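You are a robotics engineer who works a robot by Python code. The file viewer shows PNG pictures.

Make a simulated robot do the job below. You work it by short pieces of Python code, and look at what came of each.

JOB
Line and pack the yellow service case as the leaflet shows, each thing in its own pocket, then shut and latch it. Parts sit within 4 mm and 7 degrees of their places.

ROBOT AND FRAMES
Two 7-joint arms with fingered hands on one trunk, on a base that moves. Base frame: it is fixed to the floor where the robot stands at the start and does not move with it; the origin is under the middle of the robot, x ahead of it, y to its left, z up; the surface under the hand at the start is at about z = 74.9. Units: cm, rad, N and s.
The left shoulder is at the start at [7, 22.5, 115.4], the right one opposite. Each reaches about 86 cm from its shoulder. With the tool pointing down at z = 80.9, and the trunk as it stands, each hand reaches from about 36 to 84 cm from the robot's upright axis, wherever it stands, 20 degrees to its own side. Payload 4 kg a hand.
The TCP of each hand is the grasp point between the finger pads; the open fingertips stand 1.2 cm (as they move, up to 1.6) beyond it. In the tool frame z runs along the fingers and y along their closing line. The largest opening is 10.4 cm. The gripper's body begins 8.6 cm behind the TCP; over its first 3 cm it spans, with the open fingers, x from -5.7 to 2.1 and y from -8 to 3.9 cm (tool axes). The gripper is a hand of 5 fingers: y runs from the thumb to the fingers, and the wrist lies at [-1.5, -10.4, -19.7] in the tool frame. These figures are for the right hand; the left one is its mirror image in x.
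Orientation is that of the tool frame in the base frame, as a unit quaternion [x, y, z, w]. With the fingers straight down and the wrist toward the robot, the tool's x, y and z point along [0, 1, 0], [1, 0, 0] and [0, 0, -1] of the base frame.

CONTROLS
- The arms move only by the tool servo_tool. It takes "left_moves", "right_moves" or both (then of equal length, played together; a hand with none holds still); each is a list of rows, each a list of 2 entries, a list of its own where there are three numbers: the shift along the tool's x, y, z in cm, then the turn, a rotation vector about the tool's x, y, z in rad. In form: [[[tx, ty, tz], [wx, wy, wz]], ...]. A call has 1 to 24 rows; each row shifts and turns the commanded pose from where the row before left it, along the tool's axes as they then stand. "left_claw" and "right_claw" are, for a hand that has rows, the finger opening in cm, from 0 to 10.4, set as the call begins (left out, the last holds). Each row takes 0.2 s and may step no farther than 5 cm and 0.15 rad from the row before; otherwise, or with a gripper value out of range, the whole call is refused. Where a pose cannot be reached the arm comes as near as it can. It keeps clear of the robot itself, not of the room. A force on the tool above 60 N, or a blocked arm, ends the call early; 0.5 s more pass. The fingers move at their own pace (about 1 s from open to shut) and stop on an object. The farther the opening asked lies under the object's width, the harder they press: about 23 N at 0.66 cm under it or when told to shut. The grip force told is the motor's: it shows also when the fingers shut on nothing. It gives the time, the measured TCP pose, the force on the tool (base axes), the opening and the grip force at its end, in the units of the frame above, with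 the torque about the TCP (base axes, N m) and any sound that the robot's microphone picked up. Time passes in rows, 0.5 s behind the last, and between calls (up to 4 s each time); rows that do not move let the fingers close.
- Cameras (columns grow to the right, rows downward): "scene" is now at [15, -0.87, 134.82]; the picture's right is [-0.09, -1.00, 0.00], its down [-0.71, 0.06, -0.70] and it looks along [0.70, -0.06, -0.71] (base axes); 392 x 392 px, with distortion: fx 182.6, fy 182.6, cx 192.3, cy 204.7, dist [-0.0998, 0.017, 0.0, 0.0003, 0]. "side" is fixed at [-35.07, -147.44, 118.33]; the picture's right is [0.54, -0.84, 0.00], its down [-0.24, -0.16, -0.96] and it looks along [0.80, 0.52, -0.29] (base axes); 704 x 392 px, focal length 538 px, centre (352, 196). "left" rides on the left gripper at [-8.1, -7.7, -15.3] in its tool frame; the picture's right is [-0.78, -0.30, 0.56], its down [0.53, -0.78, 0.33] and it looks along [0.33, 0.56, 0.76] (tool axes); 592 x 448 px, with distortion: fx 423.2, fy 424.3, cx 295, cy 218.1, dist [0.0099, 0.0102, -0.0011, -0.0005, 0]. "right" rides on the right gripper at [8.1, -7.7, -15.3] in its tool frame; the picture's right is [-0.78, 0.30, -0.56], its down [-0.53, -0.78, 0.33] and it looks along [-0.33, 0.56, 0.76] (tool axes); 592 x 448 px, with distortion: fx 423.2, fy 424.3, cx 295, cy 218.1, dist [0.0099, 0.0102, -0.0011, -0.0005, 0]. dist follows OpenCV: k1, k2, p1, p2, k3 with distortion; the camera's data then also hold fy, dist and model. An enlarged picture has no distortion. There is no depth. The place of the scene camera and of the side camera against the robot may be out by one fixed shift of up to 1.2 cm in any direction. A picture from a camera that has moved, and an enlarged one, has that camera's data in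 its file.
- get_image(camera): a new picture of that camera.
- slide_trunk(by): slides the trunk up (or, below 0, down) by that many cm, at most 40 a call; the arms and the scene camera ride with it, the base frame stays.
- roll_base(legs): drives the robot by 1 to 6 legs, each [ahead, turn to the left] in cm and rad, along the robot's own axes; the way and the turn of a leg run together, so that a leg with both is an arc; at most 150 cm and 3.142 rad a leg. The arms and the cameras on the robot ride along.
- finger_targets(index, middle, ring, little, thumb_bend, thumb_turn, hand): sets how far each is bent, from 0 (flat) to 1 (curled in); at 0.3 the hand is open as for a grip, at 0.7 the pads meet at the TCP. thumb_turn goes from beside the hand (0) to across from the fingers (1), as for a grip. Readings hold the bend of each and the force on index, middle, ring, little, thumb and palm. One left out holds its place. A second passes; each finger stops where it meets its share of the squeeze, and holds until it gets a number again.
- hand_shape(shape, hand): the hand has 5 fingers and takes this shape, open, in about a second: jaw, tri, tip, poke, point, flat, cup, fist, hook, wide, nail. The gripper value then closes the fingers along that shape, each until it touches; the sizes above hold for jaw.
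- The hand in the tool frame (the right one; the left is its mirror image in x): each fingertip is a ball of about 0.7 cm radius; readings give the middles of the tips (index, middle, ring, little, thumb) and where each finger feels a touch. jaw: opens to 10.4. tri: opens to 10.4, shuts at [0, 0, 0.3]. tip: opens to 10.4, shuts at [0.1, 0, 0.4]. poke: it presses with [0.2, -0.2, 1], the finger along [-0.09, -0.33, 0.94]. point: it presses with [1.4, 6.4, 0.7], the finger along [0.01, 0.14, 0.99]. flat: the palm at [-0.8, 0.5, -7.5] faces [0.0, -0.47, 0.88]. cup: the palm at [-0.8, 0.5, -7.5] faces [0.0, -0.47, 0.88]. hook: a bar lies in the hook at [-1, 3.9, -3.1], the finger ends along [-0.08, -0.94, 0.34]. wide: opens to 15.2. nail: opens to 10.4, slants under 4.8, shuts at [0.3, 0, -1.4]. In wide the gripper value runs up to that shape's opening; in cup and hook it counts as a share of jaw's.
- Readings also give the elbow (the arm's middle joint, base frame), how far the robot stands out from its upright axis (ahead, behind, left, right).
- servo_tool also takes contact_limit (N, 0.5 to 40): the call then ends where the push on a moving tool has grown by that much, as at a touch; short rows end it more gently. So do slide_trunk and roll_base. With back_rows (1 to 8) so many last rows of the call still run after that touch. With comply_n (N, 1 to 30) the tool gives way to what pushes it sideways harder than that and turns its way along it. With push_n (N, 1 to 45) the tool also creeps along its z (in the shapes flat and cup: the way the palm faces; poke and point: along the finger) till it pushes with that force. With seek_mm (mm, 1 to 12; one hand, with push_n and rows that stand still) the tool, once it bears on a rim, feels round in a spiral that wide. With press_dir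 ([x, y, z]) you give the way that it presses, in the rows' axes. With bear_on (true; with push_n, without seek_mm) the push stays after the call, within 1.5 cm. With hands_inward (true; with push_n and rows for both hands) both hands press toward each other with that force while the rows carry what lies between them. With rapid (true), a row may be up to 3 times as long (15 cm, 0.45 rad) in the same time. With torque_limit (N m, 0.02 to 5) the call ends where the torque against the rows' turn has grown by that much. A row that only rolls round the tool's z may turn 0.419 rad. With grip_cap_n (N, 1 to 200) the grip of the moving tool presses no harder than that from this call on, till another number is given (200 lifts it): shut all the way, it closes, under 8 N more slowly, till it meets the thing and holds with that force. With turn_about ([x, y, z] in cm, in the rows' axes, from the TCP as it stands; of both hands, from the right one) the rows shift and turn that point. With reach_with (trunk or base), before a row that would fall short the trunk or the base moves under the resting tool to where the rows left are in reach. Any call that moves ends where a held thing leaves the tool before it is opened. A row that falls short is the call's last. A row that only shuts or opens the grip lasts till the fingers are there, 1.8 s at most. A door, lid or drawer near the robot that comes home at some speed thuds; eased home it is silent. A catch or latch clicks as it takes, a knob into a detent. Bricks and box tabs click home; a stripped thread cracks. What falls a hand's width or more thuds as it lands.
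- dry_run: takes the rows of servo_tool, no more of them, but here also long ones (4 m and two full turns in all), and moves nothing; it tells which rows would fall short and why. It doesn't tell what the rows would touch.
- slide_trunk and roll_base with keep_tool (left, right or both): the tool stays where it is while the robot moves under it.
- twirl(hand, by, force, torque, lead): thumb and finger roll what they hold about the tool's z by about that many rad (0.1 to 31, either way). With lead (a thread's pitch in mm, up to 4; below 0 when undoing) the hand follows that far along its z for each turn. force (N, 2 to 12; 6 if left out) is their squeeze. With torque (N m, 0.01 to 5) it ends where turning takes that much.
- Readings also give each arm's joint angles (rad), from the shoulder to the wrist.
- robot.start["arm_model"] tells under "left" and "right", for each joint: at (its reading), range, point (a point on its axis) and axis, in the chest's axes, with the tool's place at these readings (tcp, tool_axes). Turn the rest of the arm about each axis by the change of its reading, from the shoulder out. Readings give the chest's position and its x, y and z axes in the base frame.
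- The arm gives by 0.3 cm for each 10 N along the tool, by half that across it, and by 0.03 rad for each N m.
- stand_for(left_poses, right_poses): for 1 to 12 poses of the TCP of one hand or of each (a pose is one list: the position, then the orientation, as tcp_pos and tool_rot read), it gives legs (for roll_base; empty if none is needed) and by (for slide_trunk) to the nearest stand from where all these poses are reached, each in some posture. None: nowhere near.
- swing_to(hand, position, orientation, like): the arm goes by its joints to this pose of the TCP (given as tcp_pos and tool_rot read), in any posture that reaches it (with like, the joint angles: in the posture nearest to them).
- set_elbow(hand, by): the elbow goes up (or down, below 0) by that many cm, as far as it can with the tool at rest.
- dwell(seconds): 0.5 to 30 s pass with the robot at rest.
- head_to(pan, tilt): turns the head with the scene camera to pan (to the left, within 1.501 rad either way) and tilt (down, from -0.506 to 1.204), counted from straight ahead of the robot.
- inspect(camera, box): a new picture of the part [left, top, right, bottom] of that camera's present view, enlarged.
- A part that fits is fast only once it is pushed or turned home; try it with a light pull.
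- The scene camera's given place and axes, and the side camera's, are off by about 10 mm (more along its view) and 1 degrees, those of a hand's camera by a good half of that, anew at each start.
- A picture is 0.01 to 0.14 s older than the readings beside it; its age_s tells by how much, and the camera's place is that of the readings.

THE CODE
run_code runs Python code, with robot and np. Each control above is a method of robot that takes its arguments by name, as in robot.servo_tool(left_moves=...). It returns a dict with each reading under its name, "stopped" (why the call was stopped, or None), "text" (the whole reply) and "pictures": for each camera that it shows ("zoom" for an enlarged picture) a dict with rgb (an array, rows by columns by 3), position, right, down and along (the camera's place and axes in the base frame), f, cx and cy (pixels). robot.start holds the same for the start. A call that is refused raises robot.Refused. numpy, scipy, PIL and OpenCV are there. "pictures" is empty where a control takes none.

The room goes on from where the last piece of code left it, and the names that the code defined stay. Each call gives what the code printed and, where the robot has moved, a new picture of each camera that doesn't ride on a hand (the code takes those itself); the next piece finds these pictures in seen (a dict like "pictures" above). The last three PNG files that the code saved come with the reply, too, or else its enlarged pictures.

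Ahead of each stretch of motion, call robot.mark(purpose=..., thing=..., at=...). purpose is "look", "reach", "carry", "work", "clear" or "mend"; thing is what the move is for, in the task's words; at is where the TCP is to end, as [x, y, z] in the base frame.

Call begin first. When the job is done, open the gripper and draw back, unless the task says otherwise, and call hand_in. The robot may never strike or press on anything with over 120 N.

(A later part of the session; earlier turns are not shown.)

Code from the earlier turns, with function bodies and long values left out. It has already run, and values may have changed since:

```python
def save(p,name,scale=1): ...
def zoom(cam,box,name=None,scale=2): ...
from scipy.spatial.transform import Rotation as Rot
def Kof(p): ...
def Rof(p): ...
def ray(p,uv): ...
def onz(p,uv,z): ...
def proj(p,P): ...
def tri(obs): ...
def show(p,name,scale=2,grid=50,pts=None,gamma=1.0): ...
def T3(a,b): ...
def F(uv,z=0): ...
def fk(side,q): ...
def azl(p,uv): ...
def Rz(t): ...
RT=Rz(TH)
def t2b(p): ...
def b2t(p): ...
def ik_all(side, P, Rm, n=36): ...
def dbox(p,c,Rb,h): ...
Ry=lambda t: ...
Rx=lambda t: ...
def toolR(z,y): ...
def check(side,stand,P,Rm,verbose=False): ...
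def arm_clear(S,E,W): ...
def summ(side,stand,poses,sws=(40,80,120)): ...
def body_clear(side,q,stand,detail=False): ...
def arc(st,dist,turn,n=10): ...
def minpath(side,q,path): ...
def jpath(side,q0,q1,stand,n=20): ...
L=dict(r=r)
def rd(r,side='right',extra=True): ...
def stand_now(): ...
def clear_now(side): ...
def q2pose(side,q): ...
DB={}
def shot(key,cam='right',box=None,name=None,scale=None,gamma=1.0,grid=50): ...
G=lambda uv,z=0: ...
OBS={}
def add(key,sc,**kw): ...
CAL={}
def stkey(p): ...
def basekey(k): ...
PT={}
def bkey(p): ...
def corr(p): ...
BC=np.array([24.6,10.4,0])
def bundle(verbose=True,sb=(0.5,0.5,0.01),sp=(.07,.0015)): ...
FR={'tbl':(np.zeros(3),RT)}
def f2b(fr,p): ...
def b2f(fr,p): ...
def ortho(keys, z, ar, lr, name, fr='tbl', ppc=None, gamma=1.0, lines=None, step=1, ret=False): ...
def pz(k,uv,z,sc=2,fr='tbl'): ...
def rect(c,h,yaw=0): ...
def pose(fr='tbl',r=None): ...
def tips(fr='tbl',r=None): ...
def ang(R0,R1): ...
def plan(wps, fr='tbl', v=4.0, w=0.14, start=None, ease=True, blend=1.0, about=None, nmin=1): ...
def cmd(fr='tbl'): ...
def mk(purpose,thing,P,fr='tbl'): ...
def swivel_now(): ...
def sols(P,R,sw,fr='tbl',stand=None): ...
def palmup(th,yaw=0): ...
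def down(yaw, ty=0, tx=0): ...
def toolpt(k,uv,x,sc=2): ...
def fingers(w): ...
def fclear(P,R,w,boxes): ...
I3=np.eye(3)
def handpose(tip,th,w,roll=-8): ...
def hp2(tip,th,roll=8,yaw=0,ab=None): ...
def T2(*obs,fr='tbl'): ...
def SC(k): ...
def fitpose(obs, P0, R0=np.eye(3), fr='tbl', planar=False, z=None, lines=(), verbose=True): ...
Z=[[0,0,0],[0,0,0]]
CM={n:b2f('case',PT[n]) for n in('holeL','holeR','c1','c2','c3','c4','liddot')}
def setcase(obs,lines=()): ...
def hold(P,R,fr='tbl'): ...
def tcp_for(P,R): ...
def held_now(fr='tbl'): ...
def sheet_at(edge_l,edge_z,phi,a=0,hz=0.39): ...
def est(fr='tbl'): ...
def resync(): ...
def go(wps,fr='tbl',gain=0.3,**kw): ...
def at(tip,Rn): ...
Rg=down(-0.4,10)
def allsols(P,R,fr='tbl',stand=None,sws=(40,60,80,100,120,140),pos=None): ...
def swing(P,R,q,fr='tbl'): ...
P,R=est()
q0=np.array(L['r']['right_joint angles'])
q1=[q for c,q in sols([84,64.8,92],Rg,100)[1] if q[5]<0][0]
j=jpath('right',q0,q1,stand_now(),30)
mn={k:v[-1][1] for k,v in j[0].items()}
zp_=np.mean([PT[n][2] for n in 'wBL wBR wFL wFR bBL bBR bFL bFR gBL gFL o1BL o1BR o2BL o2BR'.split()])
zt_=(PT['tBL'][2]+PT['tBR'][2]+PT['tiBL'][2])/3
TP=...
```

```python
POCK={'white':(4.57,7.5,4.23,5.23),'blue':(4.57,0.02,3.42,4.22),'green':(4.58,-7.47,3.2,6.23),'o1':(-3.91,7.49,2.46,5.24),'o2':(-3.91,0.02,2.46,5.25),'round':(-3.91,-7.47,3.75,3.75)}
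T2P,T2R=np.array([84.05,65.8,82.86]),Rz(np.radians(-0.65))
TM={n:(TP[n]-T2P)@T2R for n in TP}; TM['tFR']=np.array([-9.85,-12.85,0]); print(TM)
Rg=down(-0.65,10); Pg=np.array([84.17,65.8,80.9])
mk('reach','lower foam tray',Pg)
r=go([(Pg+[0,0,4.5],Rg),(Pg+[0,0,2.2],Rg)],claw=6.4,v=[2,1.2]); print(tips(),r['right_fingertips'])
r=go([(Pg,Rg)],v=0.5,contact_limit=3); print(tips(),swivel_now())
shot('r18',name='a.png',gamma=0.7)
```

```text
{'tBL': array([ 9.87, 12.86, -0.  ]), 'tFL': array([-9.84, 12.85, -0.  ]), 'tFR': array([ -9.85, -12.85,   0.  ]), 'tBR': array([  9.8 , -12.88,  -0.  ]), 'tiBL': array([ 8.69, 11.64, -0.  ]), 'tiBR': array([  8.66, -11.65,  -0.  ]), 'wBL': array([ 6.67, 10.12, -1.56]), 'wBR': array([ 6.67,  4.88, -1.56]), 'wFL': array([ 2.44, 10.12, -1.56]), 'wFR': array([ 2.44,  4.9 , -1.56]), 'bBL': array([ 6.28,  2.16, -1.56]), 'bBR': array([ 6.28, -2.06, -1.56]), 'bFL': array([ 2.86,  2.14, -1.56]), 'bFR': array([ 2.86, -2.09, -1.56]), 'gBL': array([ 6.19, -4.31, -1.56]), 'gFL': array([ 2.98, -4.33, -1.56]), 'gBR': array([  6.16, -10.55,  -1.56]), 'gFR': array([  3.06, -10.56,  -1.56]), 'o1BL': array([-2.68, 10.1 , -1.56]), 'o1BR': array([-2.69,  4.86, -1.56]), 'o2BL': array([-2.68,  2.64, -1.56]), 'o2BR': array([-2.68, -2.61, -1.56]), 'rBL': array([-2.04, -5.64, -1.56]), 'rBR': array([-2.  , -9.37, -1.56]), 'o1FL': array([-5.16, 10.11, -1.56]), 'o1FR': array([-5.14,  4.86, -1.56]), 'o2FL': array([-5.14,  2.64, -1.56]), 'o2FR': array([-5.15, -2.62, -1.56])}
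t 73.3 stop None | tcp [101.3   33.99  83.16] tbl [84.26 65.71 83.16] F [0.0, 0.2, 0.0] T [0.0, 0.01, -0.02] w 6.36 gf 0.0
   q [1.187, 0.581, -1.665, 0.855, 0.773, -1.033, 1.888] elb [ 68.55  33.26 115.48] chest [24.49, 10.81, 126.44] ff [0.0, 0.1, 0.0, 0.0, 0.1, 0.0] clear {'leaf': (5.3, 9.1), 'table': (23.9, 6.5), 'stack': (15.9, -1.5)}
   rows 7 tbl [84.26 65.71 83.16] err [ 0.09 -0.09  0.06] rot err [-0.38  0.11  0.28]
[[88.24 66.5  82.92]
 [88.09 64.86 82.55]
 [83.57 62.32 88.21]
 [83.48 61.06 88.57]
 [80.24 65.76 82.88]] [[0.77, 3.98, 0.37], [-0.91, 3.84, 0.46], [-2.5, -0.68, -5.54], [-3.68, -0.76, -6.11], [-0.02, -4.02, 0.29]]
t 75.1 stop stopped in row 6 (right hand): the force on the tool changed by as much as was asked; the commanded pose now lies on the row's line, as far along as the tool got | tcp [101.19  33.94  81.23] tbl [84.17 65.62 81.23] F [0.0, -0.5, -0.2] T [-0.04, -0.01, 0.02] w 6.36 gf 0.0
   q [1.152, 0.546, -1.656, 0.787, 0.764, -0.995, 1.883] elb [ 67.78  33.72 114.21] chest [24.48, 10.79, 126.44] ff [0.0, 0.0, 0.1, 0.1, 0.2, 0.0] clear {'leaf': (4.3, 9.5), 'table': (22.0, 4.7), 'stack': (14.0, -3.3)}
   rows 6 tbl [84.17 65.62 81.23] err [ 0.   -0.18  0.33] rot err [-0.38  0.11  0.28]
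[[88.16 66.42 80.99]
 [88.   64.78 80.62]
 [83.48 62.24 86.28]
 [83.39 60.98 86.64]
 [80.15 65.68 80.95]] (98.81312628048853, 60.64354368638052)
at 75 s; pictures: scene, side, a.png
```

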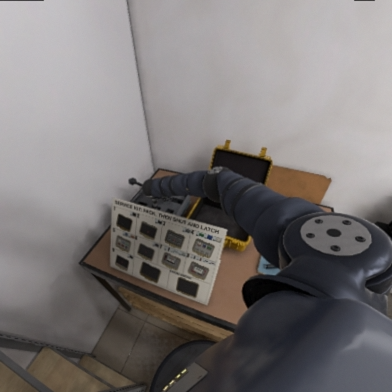

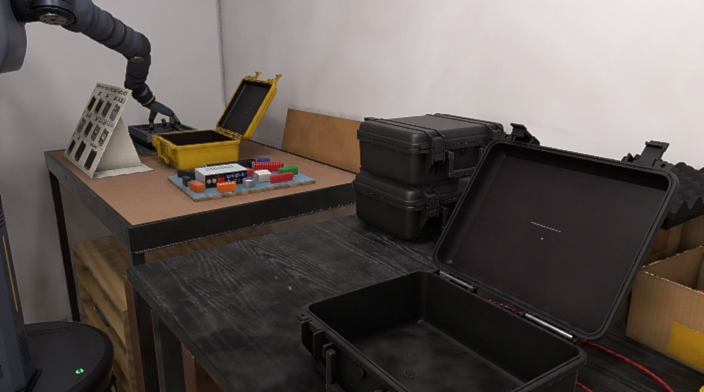

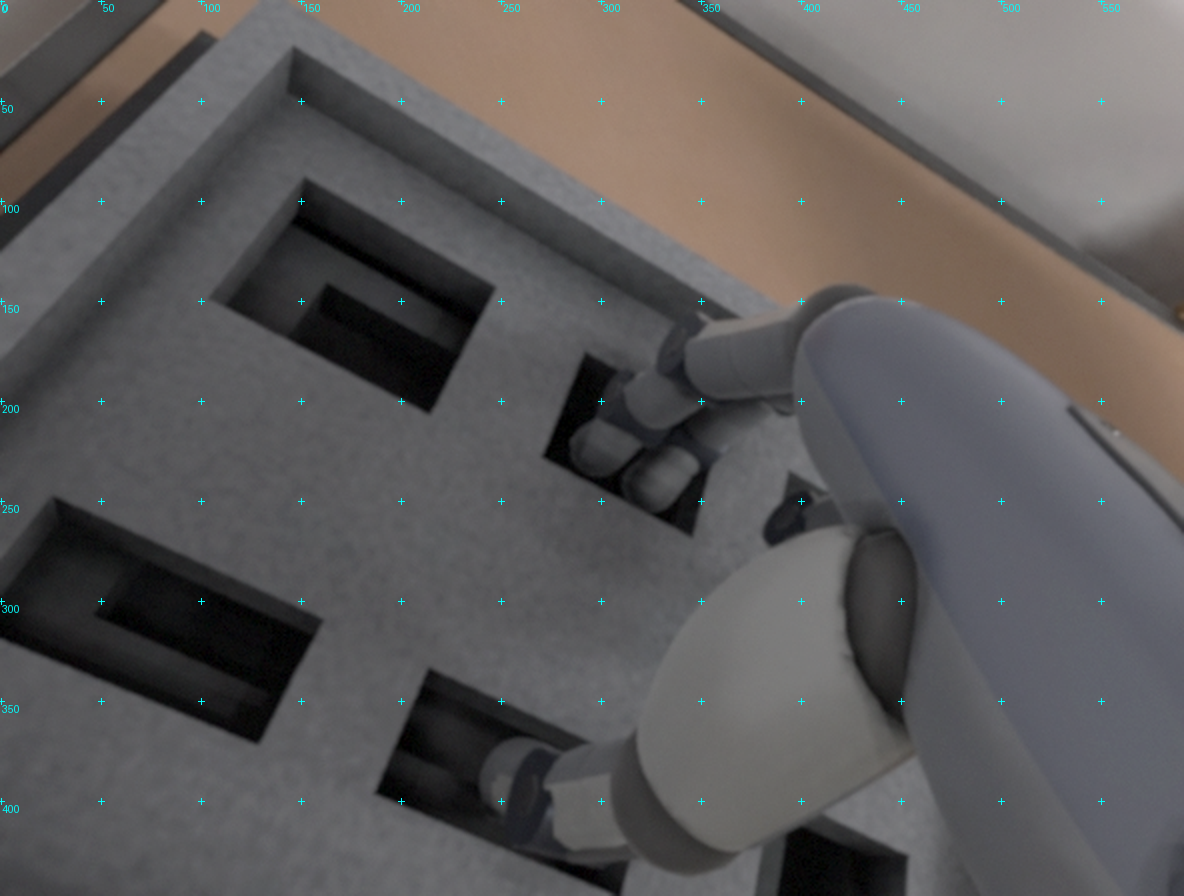

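```python
def grip(cap=12,w=0):
    r=rd(robot.servo_tool(right_moves=[Z],right_claw=w,grip_cap_n=cap)); print('   tips',r['right_fingertips']); return r
r=grip(14)
P,R=est()
mk('carry','lower foam tray',f2b('case',[0,0,77])@RT)
r=go([(P+[0,0,5.5],R)],v=1.5); print(r['right_fingertips'])
shot('r19',name='a.png',gamma=0.7); shot('d19','side',[110,70,227,160],name='b.png',gamma=0.6); shot('s19','scene',[125,150,215,240],name='c.png',gamma=0.6)
```

```text
t 76.2 stop None | tcp [101.2   33.96  81.2 ] tbl [84.17 65.65 81.2 ] F [0.3, 0.1, -0.2] T [-0.01, -0.01, 0.03] w 5.02 gf 13.9
   q [1.152, 0.546, -1.66, 0.794, 0.752, -0.995, 1.897] elb [ 67.35  34.06 114.42] chest [24.49, 10.81, 126.44] ff [5.0, 5.4, 0.0, 0.0, 10.4, 0.1] clear {'leaf': (4.1, 9.3), 'table': (21.9, 4.7), 'stack': (13.9, -3.3)}
   right_touch [[0.81, 2.69, 0.43], [-0.84, 2.68, 0.32], None, None, [0.02, -2.77, 0.29]]
   tips [[0.76, 3.11, 0.44], [-0.89, 3.19, 0.4], [-2.46, -0.66, -5.83], [-3.6, -0.77, -6.4], [0.03, -3.33, 0.2]]
t 77.6 stop None | tcp [101.26  34.11  86.61] tbl [84.18 65.81 86.61] F [0.1, 0.4, -0.8] T [0.01, 0.01, 0.02] w 4.85 gf 13.7
   q [1.229, 0.641, -1.625, 0.974, 0.754, -1.119, 1.881] elb [ 70.1   32.36 117.08] chest [24.49, 10.82, 126.44] ff [6.3, 6.7, 0.0, 0.0, 13.1, 0.0] clear {'leaf': (6.8, 8.8), 'stack': (19.4, 2.2)}
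   right_touch [[0.75, 2.71, 0.37], [-0.84, 2.69, 0.42], None, None, [0.0, -2.85, 0.3]]
   rows 5 tbl [84.18 65.81 86.61] err [ 0.01  0.18 -0.12] rot err [ 0.1  -0.64  0.04]
[[0.78, 3.13, 0.37], [-0.84, 3.1, 0.46], [-2.53, -0.48, -6.48], [-3.65, -0.58, -7.04], [0.03, -3.33, 0.2]]
at 78 s; pictures: scene, side, a.png, b.png, c.png
```

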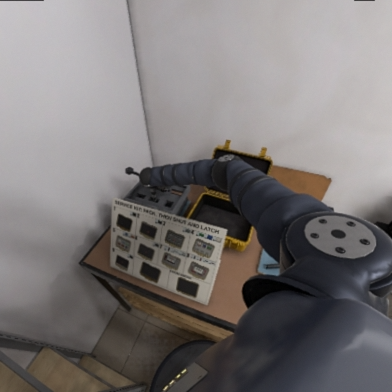

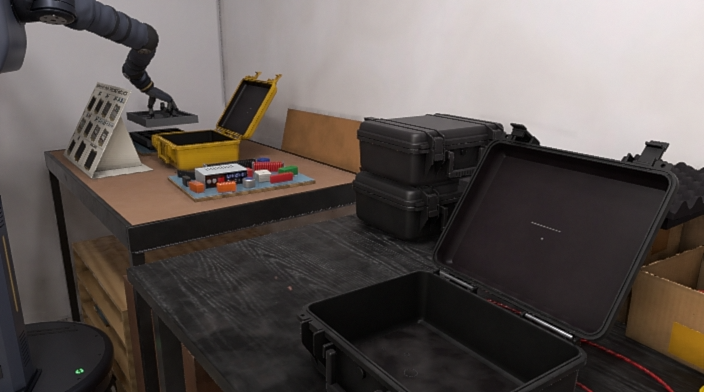

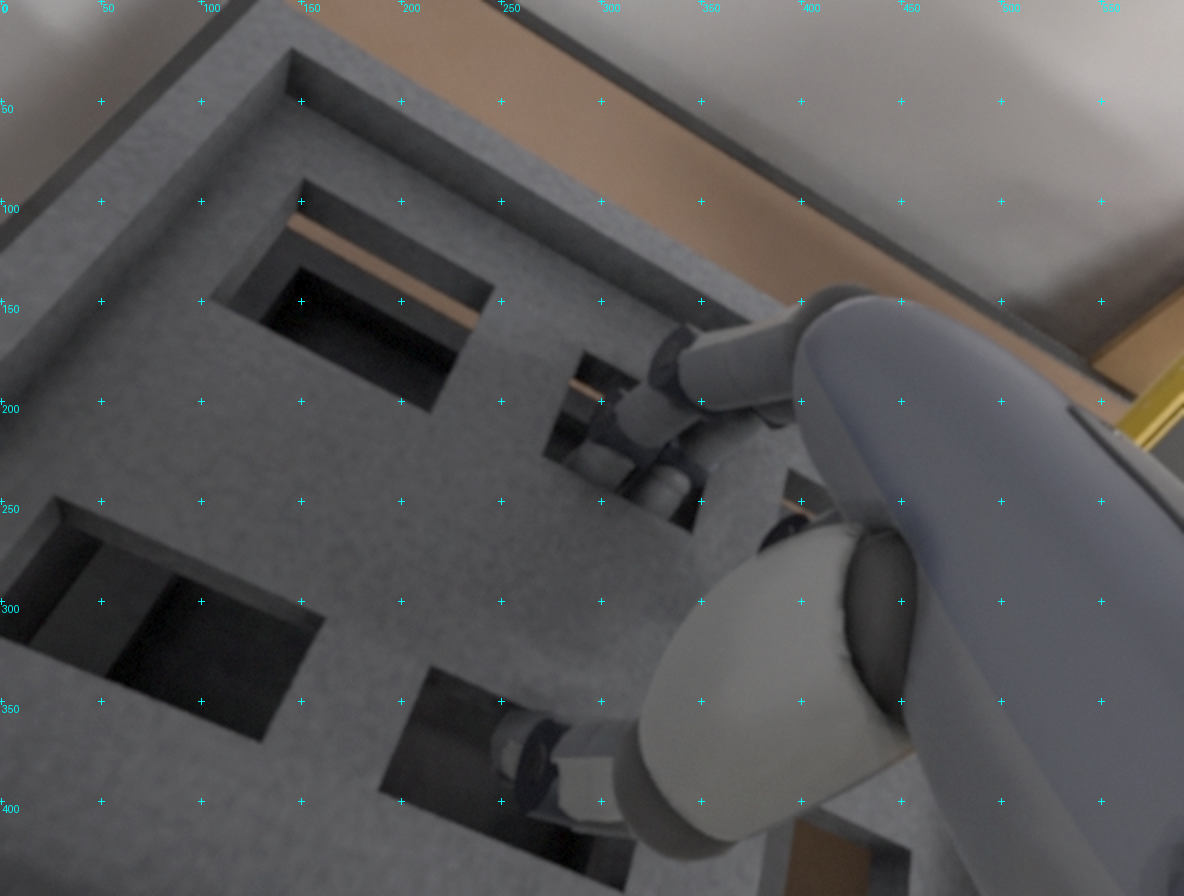

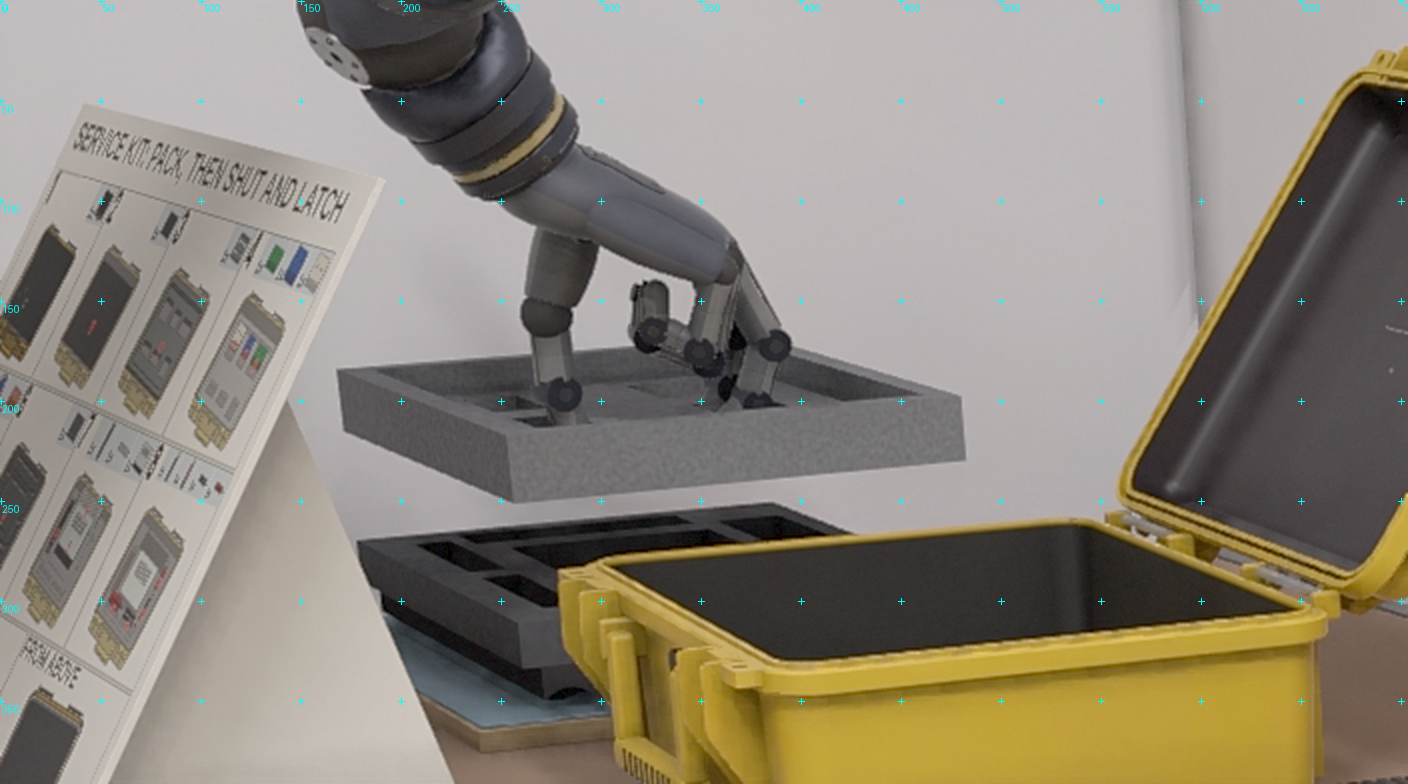

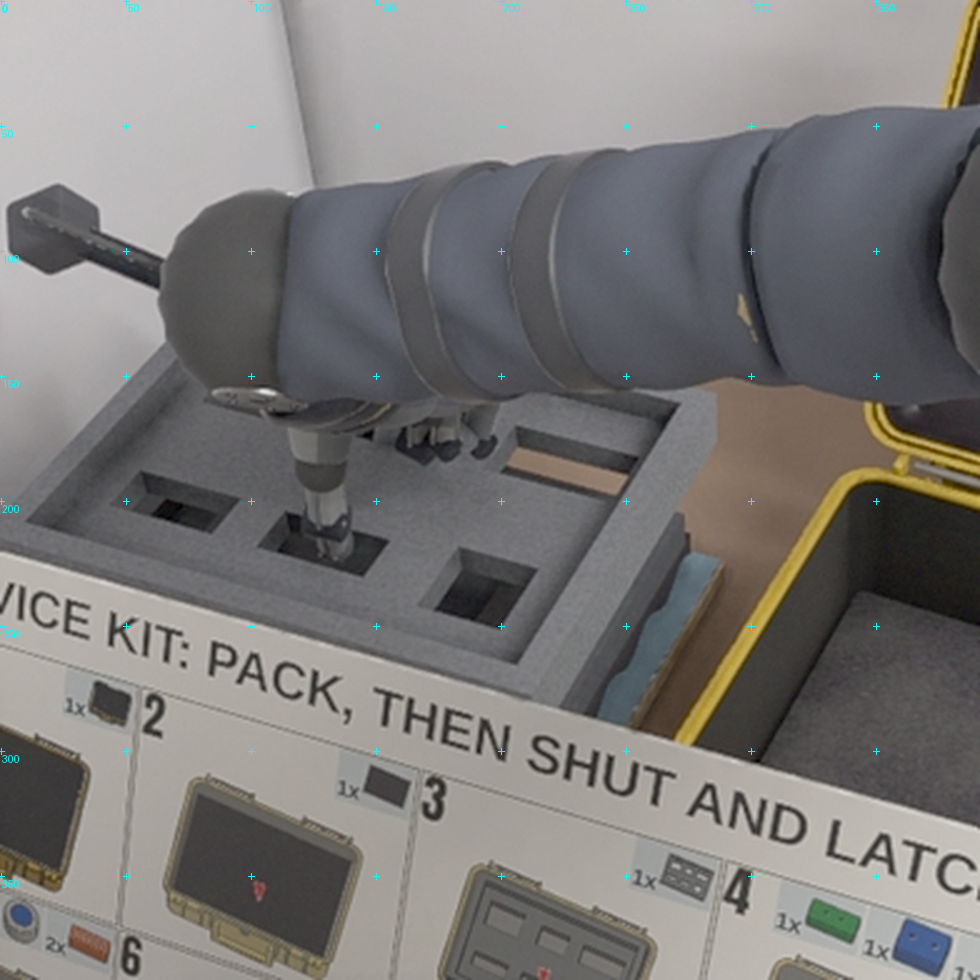

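```python
ob=[('r19',uv,TM[n]) for n,uv in dict(tiBL=(291,47),wBL=(303,178),wBR=(495,287),wFL=(209,297),wFR=(430,413),bBL=(583,350),bFL=(542,454),bFR=(693,533),o1BL=(54,494),o1BR=(325,618),o1FR=(261,742),o2BL=(431,665),o2FL=(379,790),gBL=(789,468),rBR=(911,850)).items()]
ob+=[('d19',(337,369),TM['tFL']),('d19',(508,433),TM['tFR']),('d19',(961,396),TM['tBR']),('s19',(716,394),TM['tBR']),('s19',(680,404),TM['tiBR'])]
Ps,Rs=fitpose(ob,T2P+[0,0,5.5],T2R); hold(Ps,Rs); print(L['held'][0])
w=[tcp_for([0,0,88.0],I3)]
r=go([(est('case')[0]+[0,-6,1],None)]+w,fr='case',v=3,w=0.05); print(swivel_now(),r['right_fingertips'])
shot('r20');shot('d20','side',[130,70,260,175]);shot('s20','scene',[175,165,270,260])
def ov(keys,P,R,pts,fr='case',gamma=0.6,extra=None):
    X=f2b(fr,P+np.array(pts)@R.T)
    if extra is not None: X=np.vstack([X,f2b(fr,extra)])
    for k,n in zip(keys,'abc'): show(DB[k],n+'.png',SC(k),gamma=gamma,pts=proj(corr(DB[k]),X))
ov(['r20','d20','s20'],*held_now('case'),list(TM.values()),extra=[CM[n] for n in CM])
```

```text
fit [84.14 65.89 88.21] rot [-0.11  0.12 -0.29] res [ 0.33 -0.01 -0.37 -0.08 -0.04 -0.24 -0.43  0.47 -0.16 -0.12  0.01 -0.32  0.04  0.01 -0.23 -0.08  0.23  0.13  0.97 -0.44  0.7   0.14  0.25 -0.7  -0.38  0.12
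 -0.91 -0.89  1.17  0.17 -0.62  0.52 -1.35  0.67 -1.22  0.94 -0.89  0.45 -0.21 -0.07]
[ 0.35 -0.03 -1.57]
t 80.4 stop None | tcp [91.52  3.71 86.42] tbl [85.09 33.9  86.42] F [-0.6, -0.1, -0.4] T [-0.03, 0.0, -0.04] w 4.84 gf 13.5
   q [1.025, 1.525, -1.726, 1.913, 0.456, -1.04, 2.244] elb [ 74.12   5.08 124.44] chest [24.48, 10.78, 126.49] ff [7.0, 6.5, 0.0, 0.0, 13.5, 0.1] clear {'leaf': (7.2, 9.5), 'lid': (27.2, 5.0), 'table': (27.0, 9.9), 'case': (18.5, 1.4)}
   right_touch [[0.75, 2.62, 0.38], [-0.92, 2.75, 0.35], None, None, [0.03, -2.81, 0.4]]
   rows 12 case [-0.23 -0.04 86.42] err [-0.27  0.04  0.02] rot err [ 0.36 -0.14 -0.1 ]
(116.05836568909875, 40.18440584931349) [[0.82, 3.28, 0.38], [-0.9, 3.26, 0.47], [-2.53, -0.52, -6.62], [-3.65, -0.58, -7.04], [0.03, -3.33, 0.2]]
at 80 s; pictures: scene, side, a.png, b.png, c.png
```

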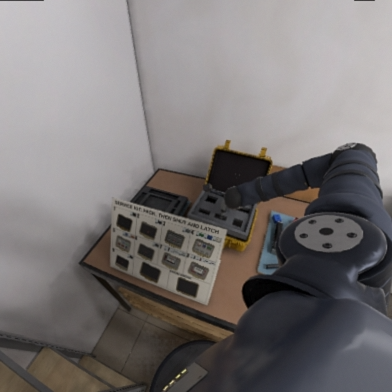

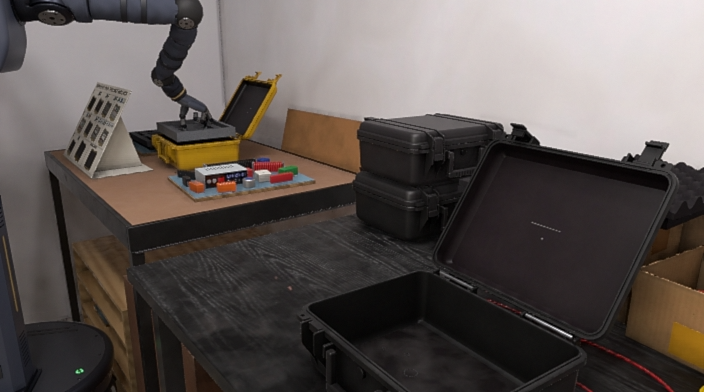

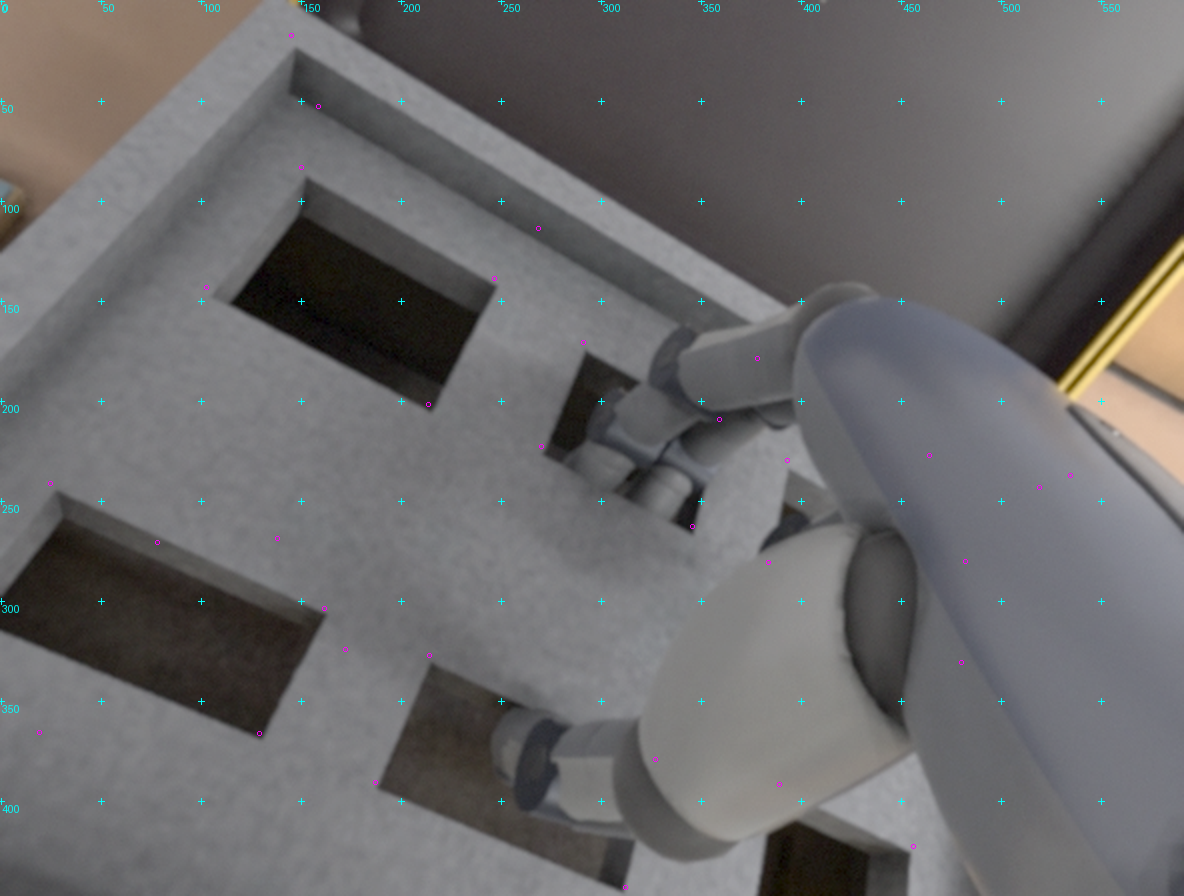

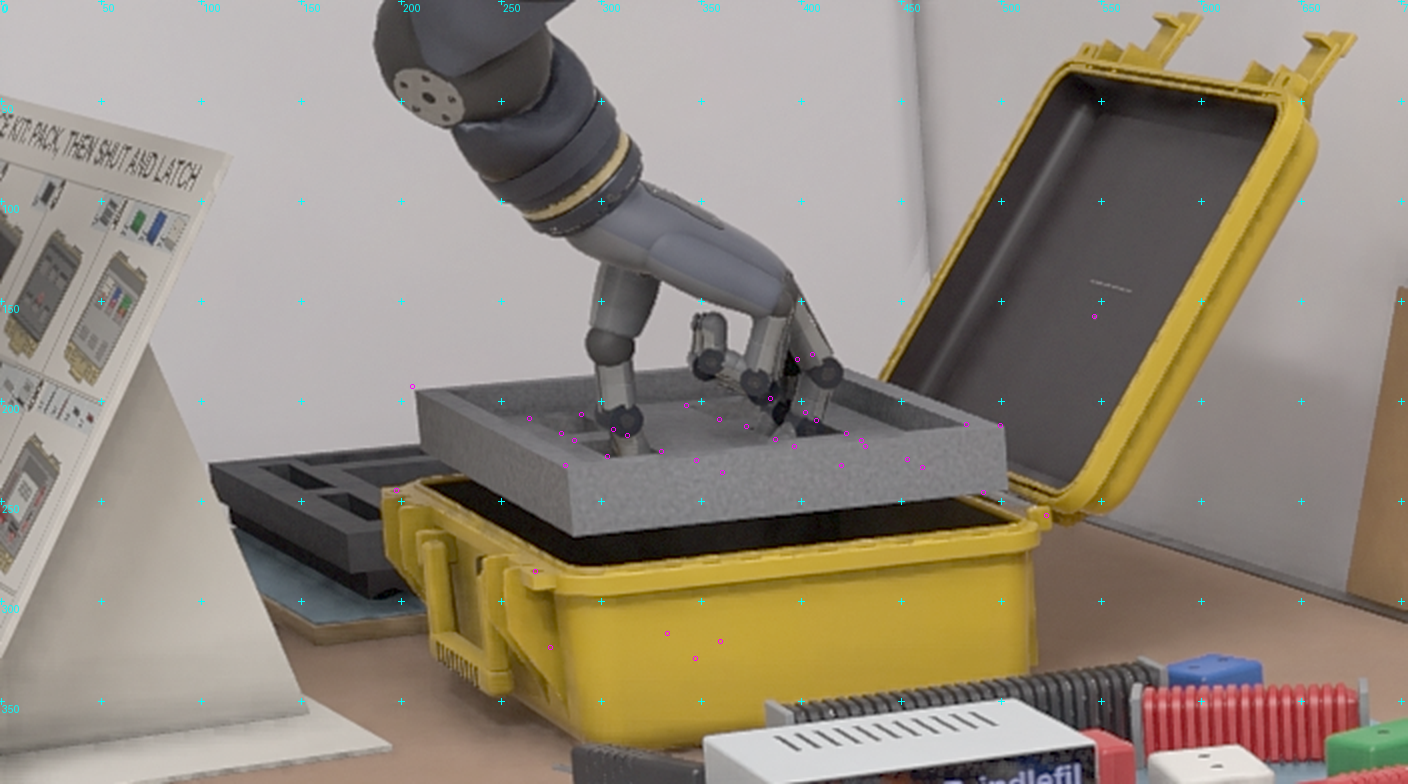

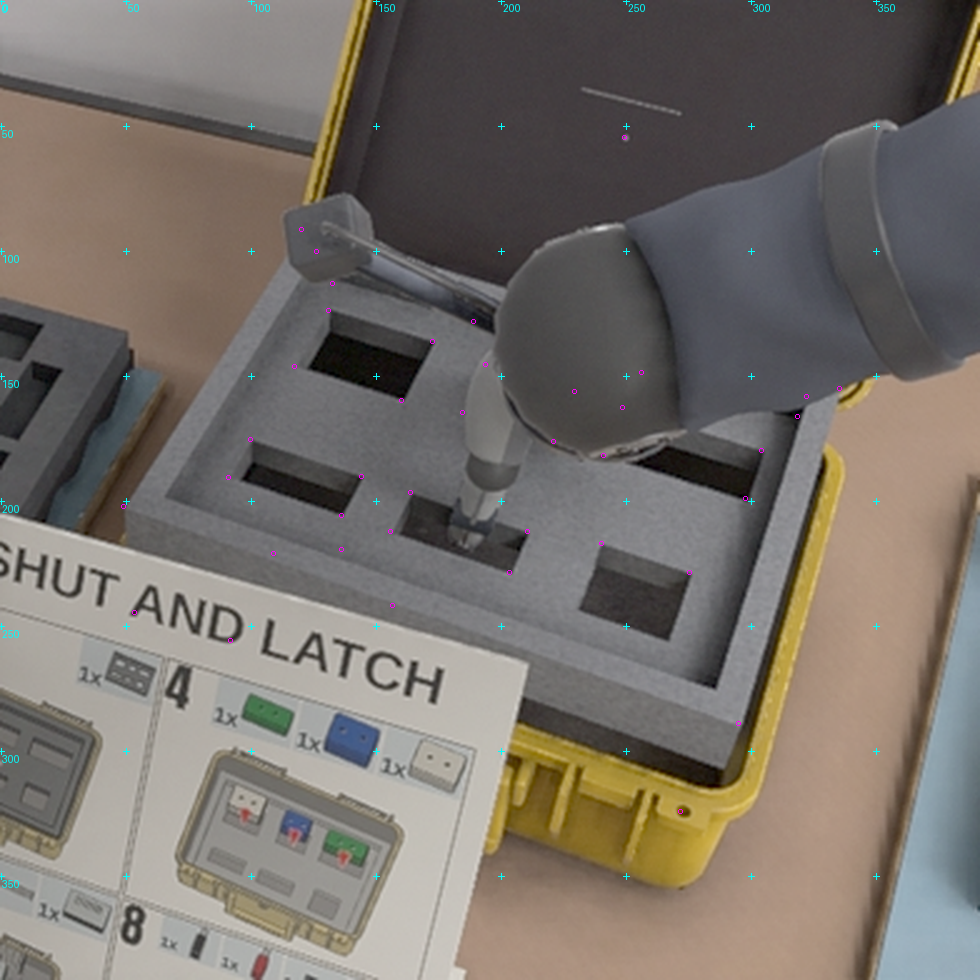

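```python
ms=[];seen_=set()
for k,p in DB.items():
    if p['cam']=='right' and 'tcp' in p and stkey(p) not in seen_:
        seen_.add(stkey(p)); R=Rot.from_quat(p['rot']).as_matrix(); ms.append((R.T@(p['position']-p['tcp']),Rot.from_matrix(R.T@Rof(p).T)))
mp=np.array([m[0] for m in ms]); mr=Rot.concatenate([m[1] for m in ms]); print(mp.mean(0),mp.std(0),np.degrees((mr.mean().inv()*mr).as_rotvec().std(0)))
MOUNT=(mp.mean(0),mr.mean().as_matrix())
Pt,Rt=tcp_for([0.05,0,78.98],I3)
r=go([(Pt+[0,0,4.5],Rt),(Pt+[0,0,-0.3],Rt)],fr='case',v=[0.8,0.5],contact_limit=3); print(held_now('case')[0],swivel_now(),r['right_fingertips'])
shot('r21',name='a.png',gamma=0.6);shot('s21','scene',[175,165,270,260],name='b.png',gamma=0.6)
```

```text
[  8.11  -7.67 -15.27] [0.1  0.06 0.09] [0.07 0.09 0.09]
t 84.9 stop stopped in row 17 (right hand): the force on the tool changed by as much as was asked; the commanded pose now lies on the row's line, as far along as the tool got | tcp [91.78  3.68 77.48] tbl [85.35 33.96 77.48] F [-0.7, -0.5, -0.4] T [0.01, -0.01, 0.01] w 4.83 gf 14.0
   q [0.923, 1.33, -1.836, 1.679, 0.316, -0.925, 2.457] elb [ 74.97   9.72 120.34] chest [24.44, 10.8, 126.82] ff [7.1, 6.7, 0.0, 0.1, 13.7, 0.0] clear {'leaf': (6.5, 12.0), 'lid': (22.2, 4.5), 'table': (18.3, 1.2), 'case': (9.8, -5.4)}
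   right_touch [[0.83, 2.66, 0.37], [-0.96, 2.72, 0.38], None, None, [-0.01, -2.76, 0.36]]
   rows 17 case [ 0.02  0.03 77.48] err [-0.07  0.11  0.4 ] rot err [ 0.2  -0.17 -0.11]
[-0.03  0.11 79.08] (125.0354485678105, 45.73717805214329) [[0.82, 3.28, 0.38], [-0.9, 3.26, 0.47], [-2.46, -0.44, -6.62], [-3.65, -0.58, -7.04], [0.03, -3.33, 0.2]]
at 85 s; pictures: scene, side, a.png, b.png
```

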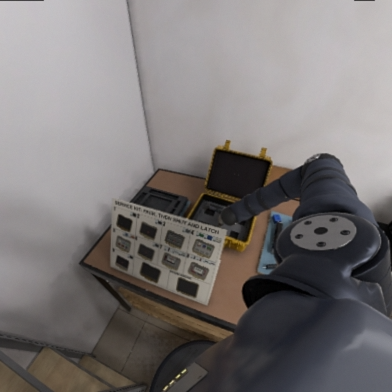

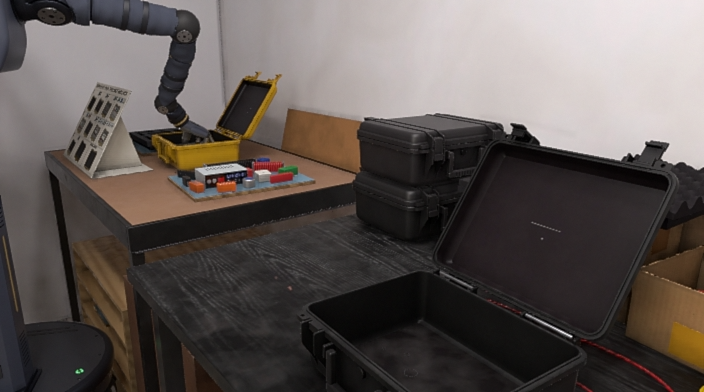

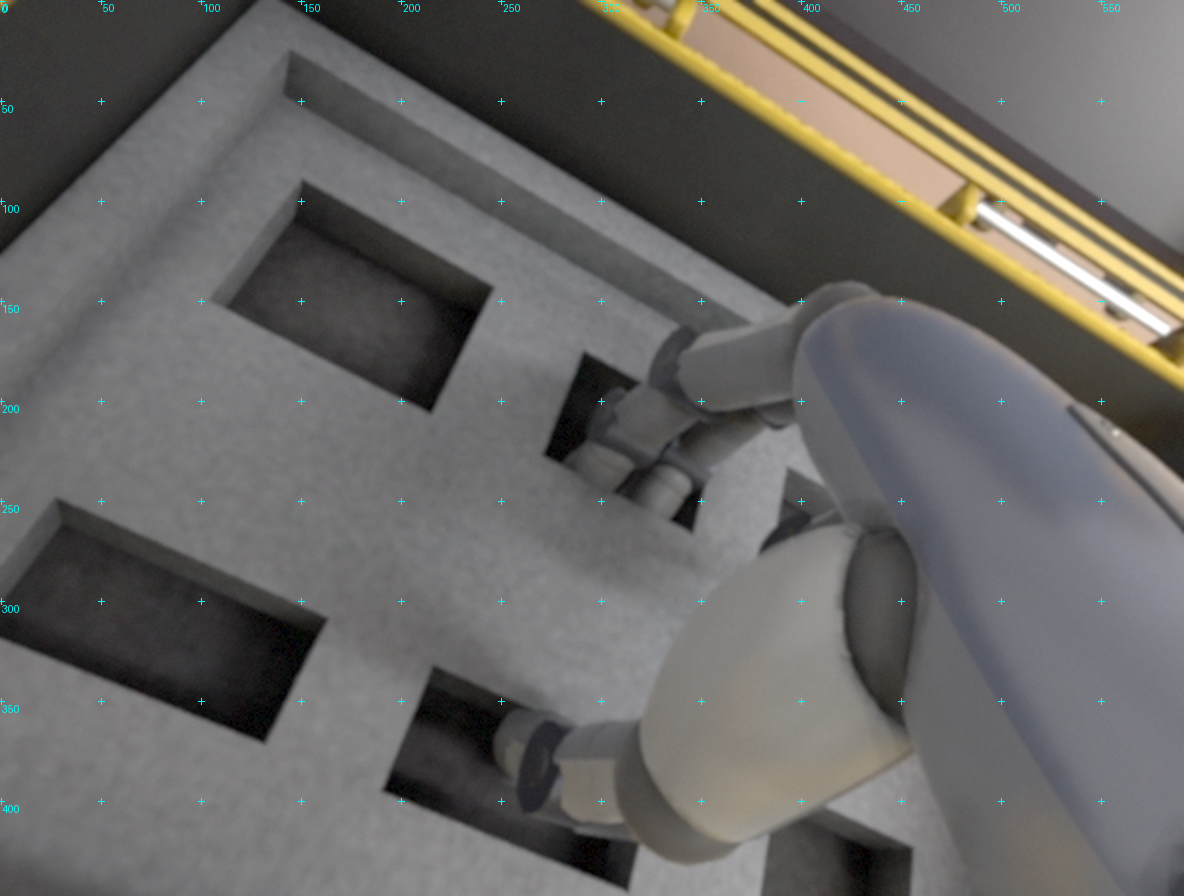

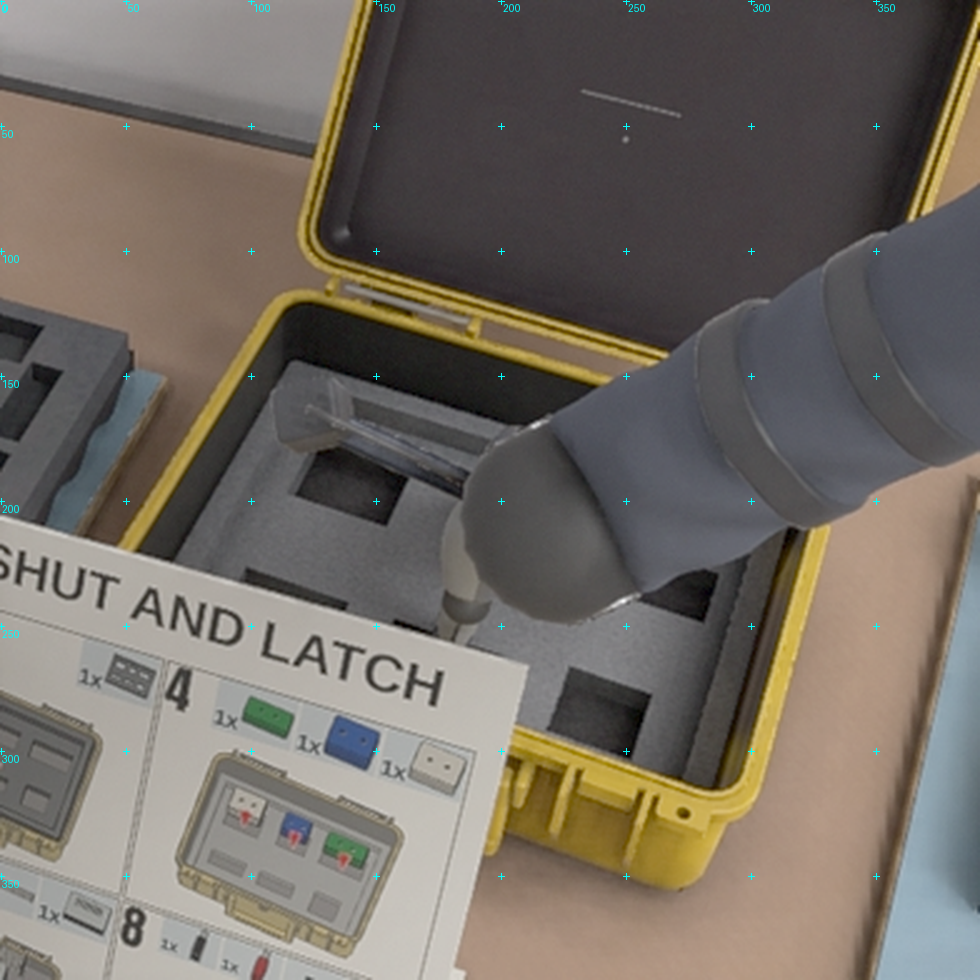

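```python
def corr(p):
    c=CAL[p['cam']]; R=Rof(p); o=np.array(p['position'],float); st=CAL.get(stkey(p))
    if p['cam']=='right' and st is None and 'tcp' in p:
        Rt=Rot.from_quat(p['rot']).as_matrix(); o=0.5*o+0.5*(p['tcp']+Rt@MOUNT[0])
    o=o+R.T@c[:3]; R=Rot.from_rotvec(c[3:6]).as_matrix().T@R
    if p['cam']!='right': o=o+CAL['shift']
    if st is not None: o=o+st[:3]; R=R@Rot.from_rotvec(st[3:]).as_matrix().T
    b=CAL.get(bkey(p))
    if b is not None: Rb=Rz(b[2]); o=Rb@(o-BC)+BC+np.r_[b[:2],0]; R=R@Rb.T
    q=dict(p); q['position']=o; q['right'],q['down'],q['along']=R; return q
for n in 'blue1 blue2 green1 green2 white1 white2 round matFL matFR matBL matBR psuFL psuFR psuBL psuBR ptip'.split(): print(n,b2t(PT[n]))
ortho(['r0b','r0c','r0a'],78.35,(64,106),(-19,15),'a.png',ppc=27,gamma=0.8)
ortho(['S2mat'],78.35,(64,106),(-19,15),'b.png',ppc=27,gamma=0.8)
ortho(['r15a','r15b','r15c'],78.35,(64,106),(-19,15),'c.png',ppc=27,gamma=0.8)
```

```text
blue1 [98.76  8.95 78.4 ]
blue2 [96.98  8.32 78.43]
green1 [99.21 -6.87 78.47]
green2 [97.4  -7.32 78.45]
white1 [89.47 -6.7  78.46]
white2 [89.06 -8.57 78.46]
round [ 82.53 -11.82  78.27]
matFL [67.91 13.99 75.75]
matFR [ 65.71 -13.42  75.74]
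matBL [104.26  11.14  75.84]
matBR [102.1  -16.32  75.73]
psuFL [72.11  2.05 80.  ]
psuFR [71.38 -6.8  79.91]
psuBL [84.91  0.99 79.99]
psuBR [84.19 -7.78 79.98]
ptip [69.52 12.53 77.19]
at 85 s; pictures: a.png, b.png, c.png
```

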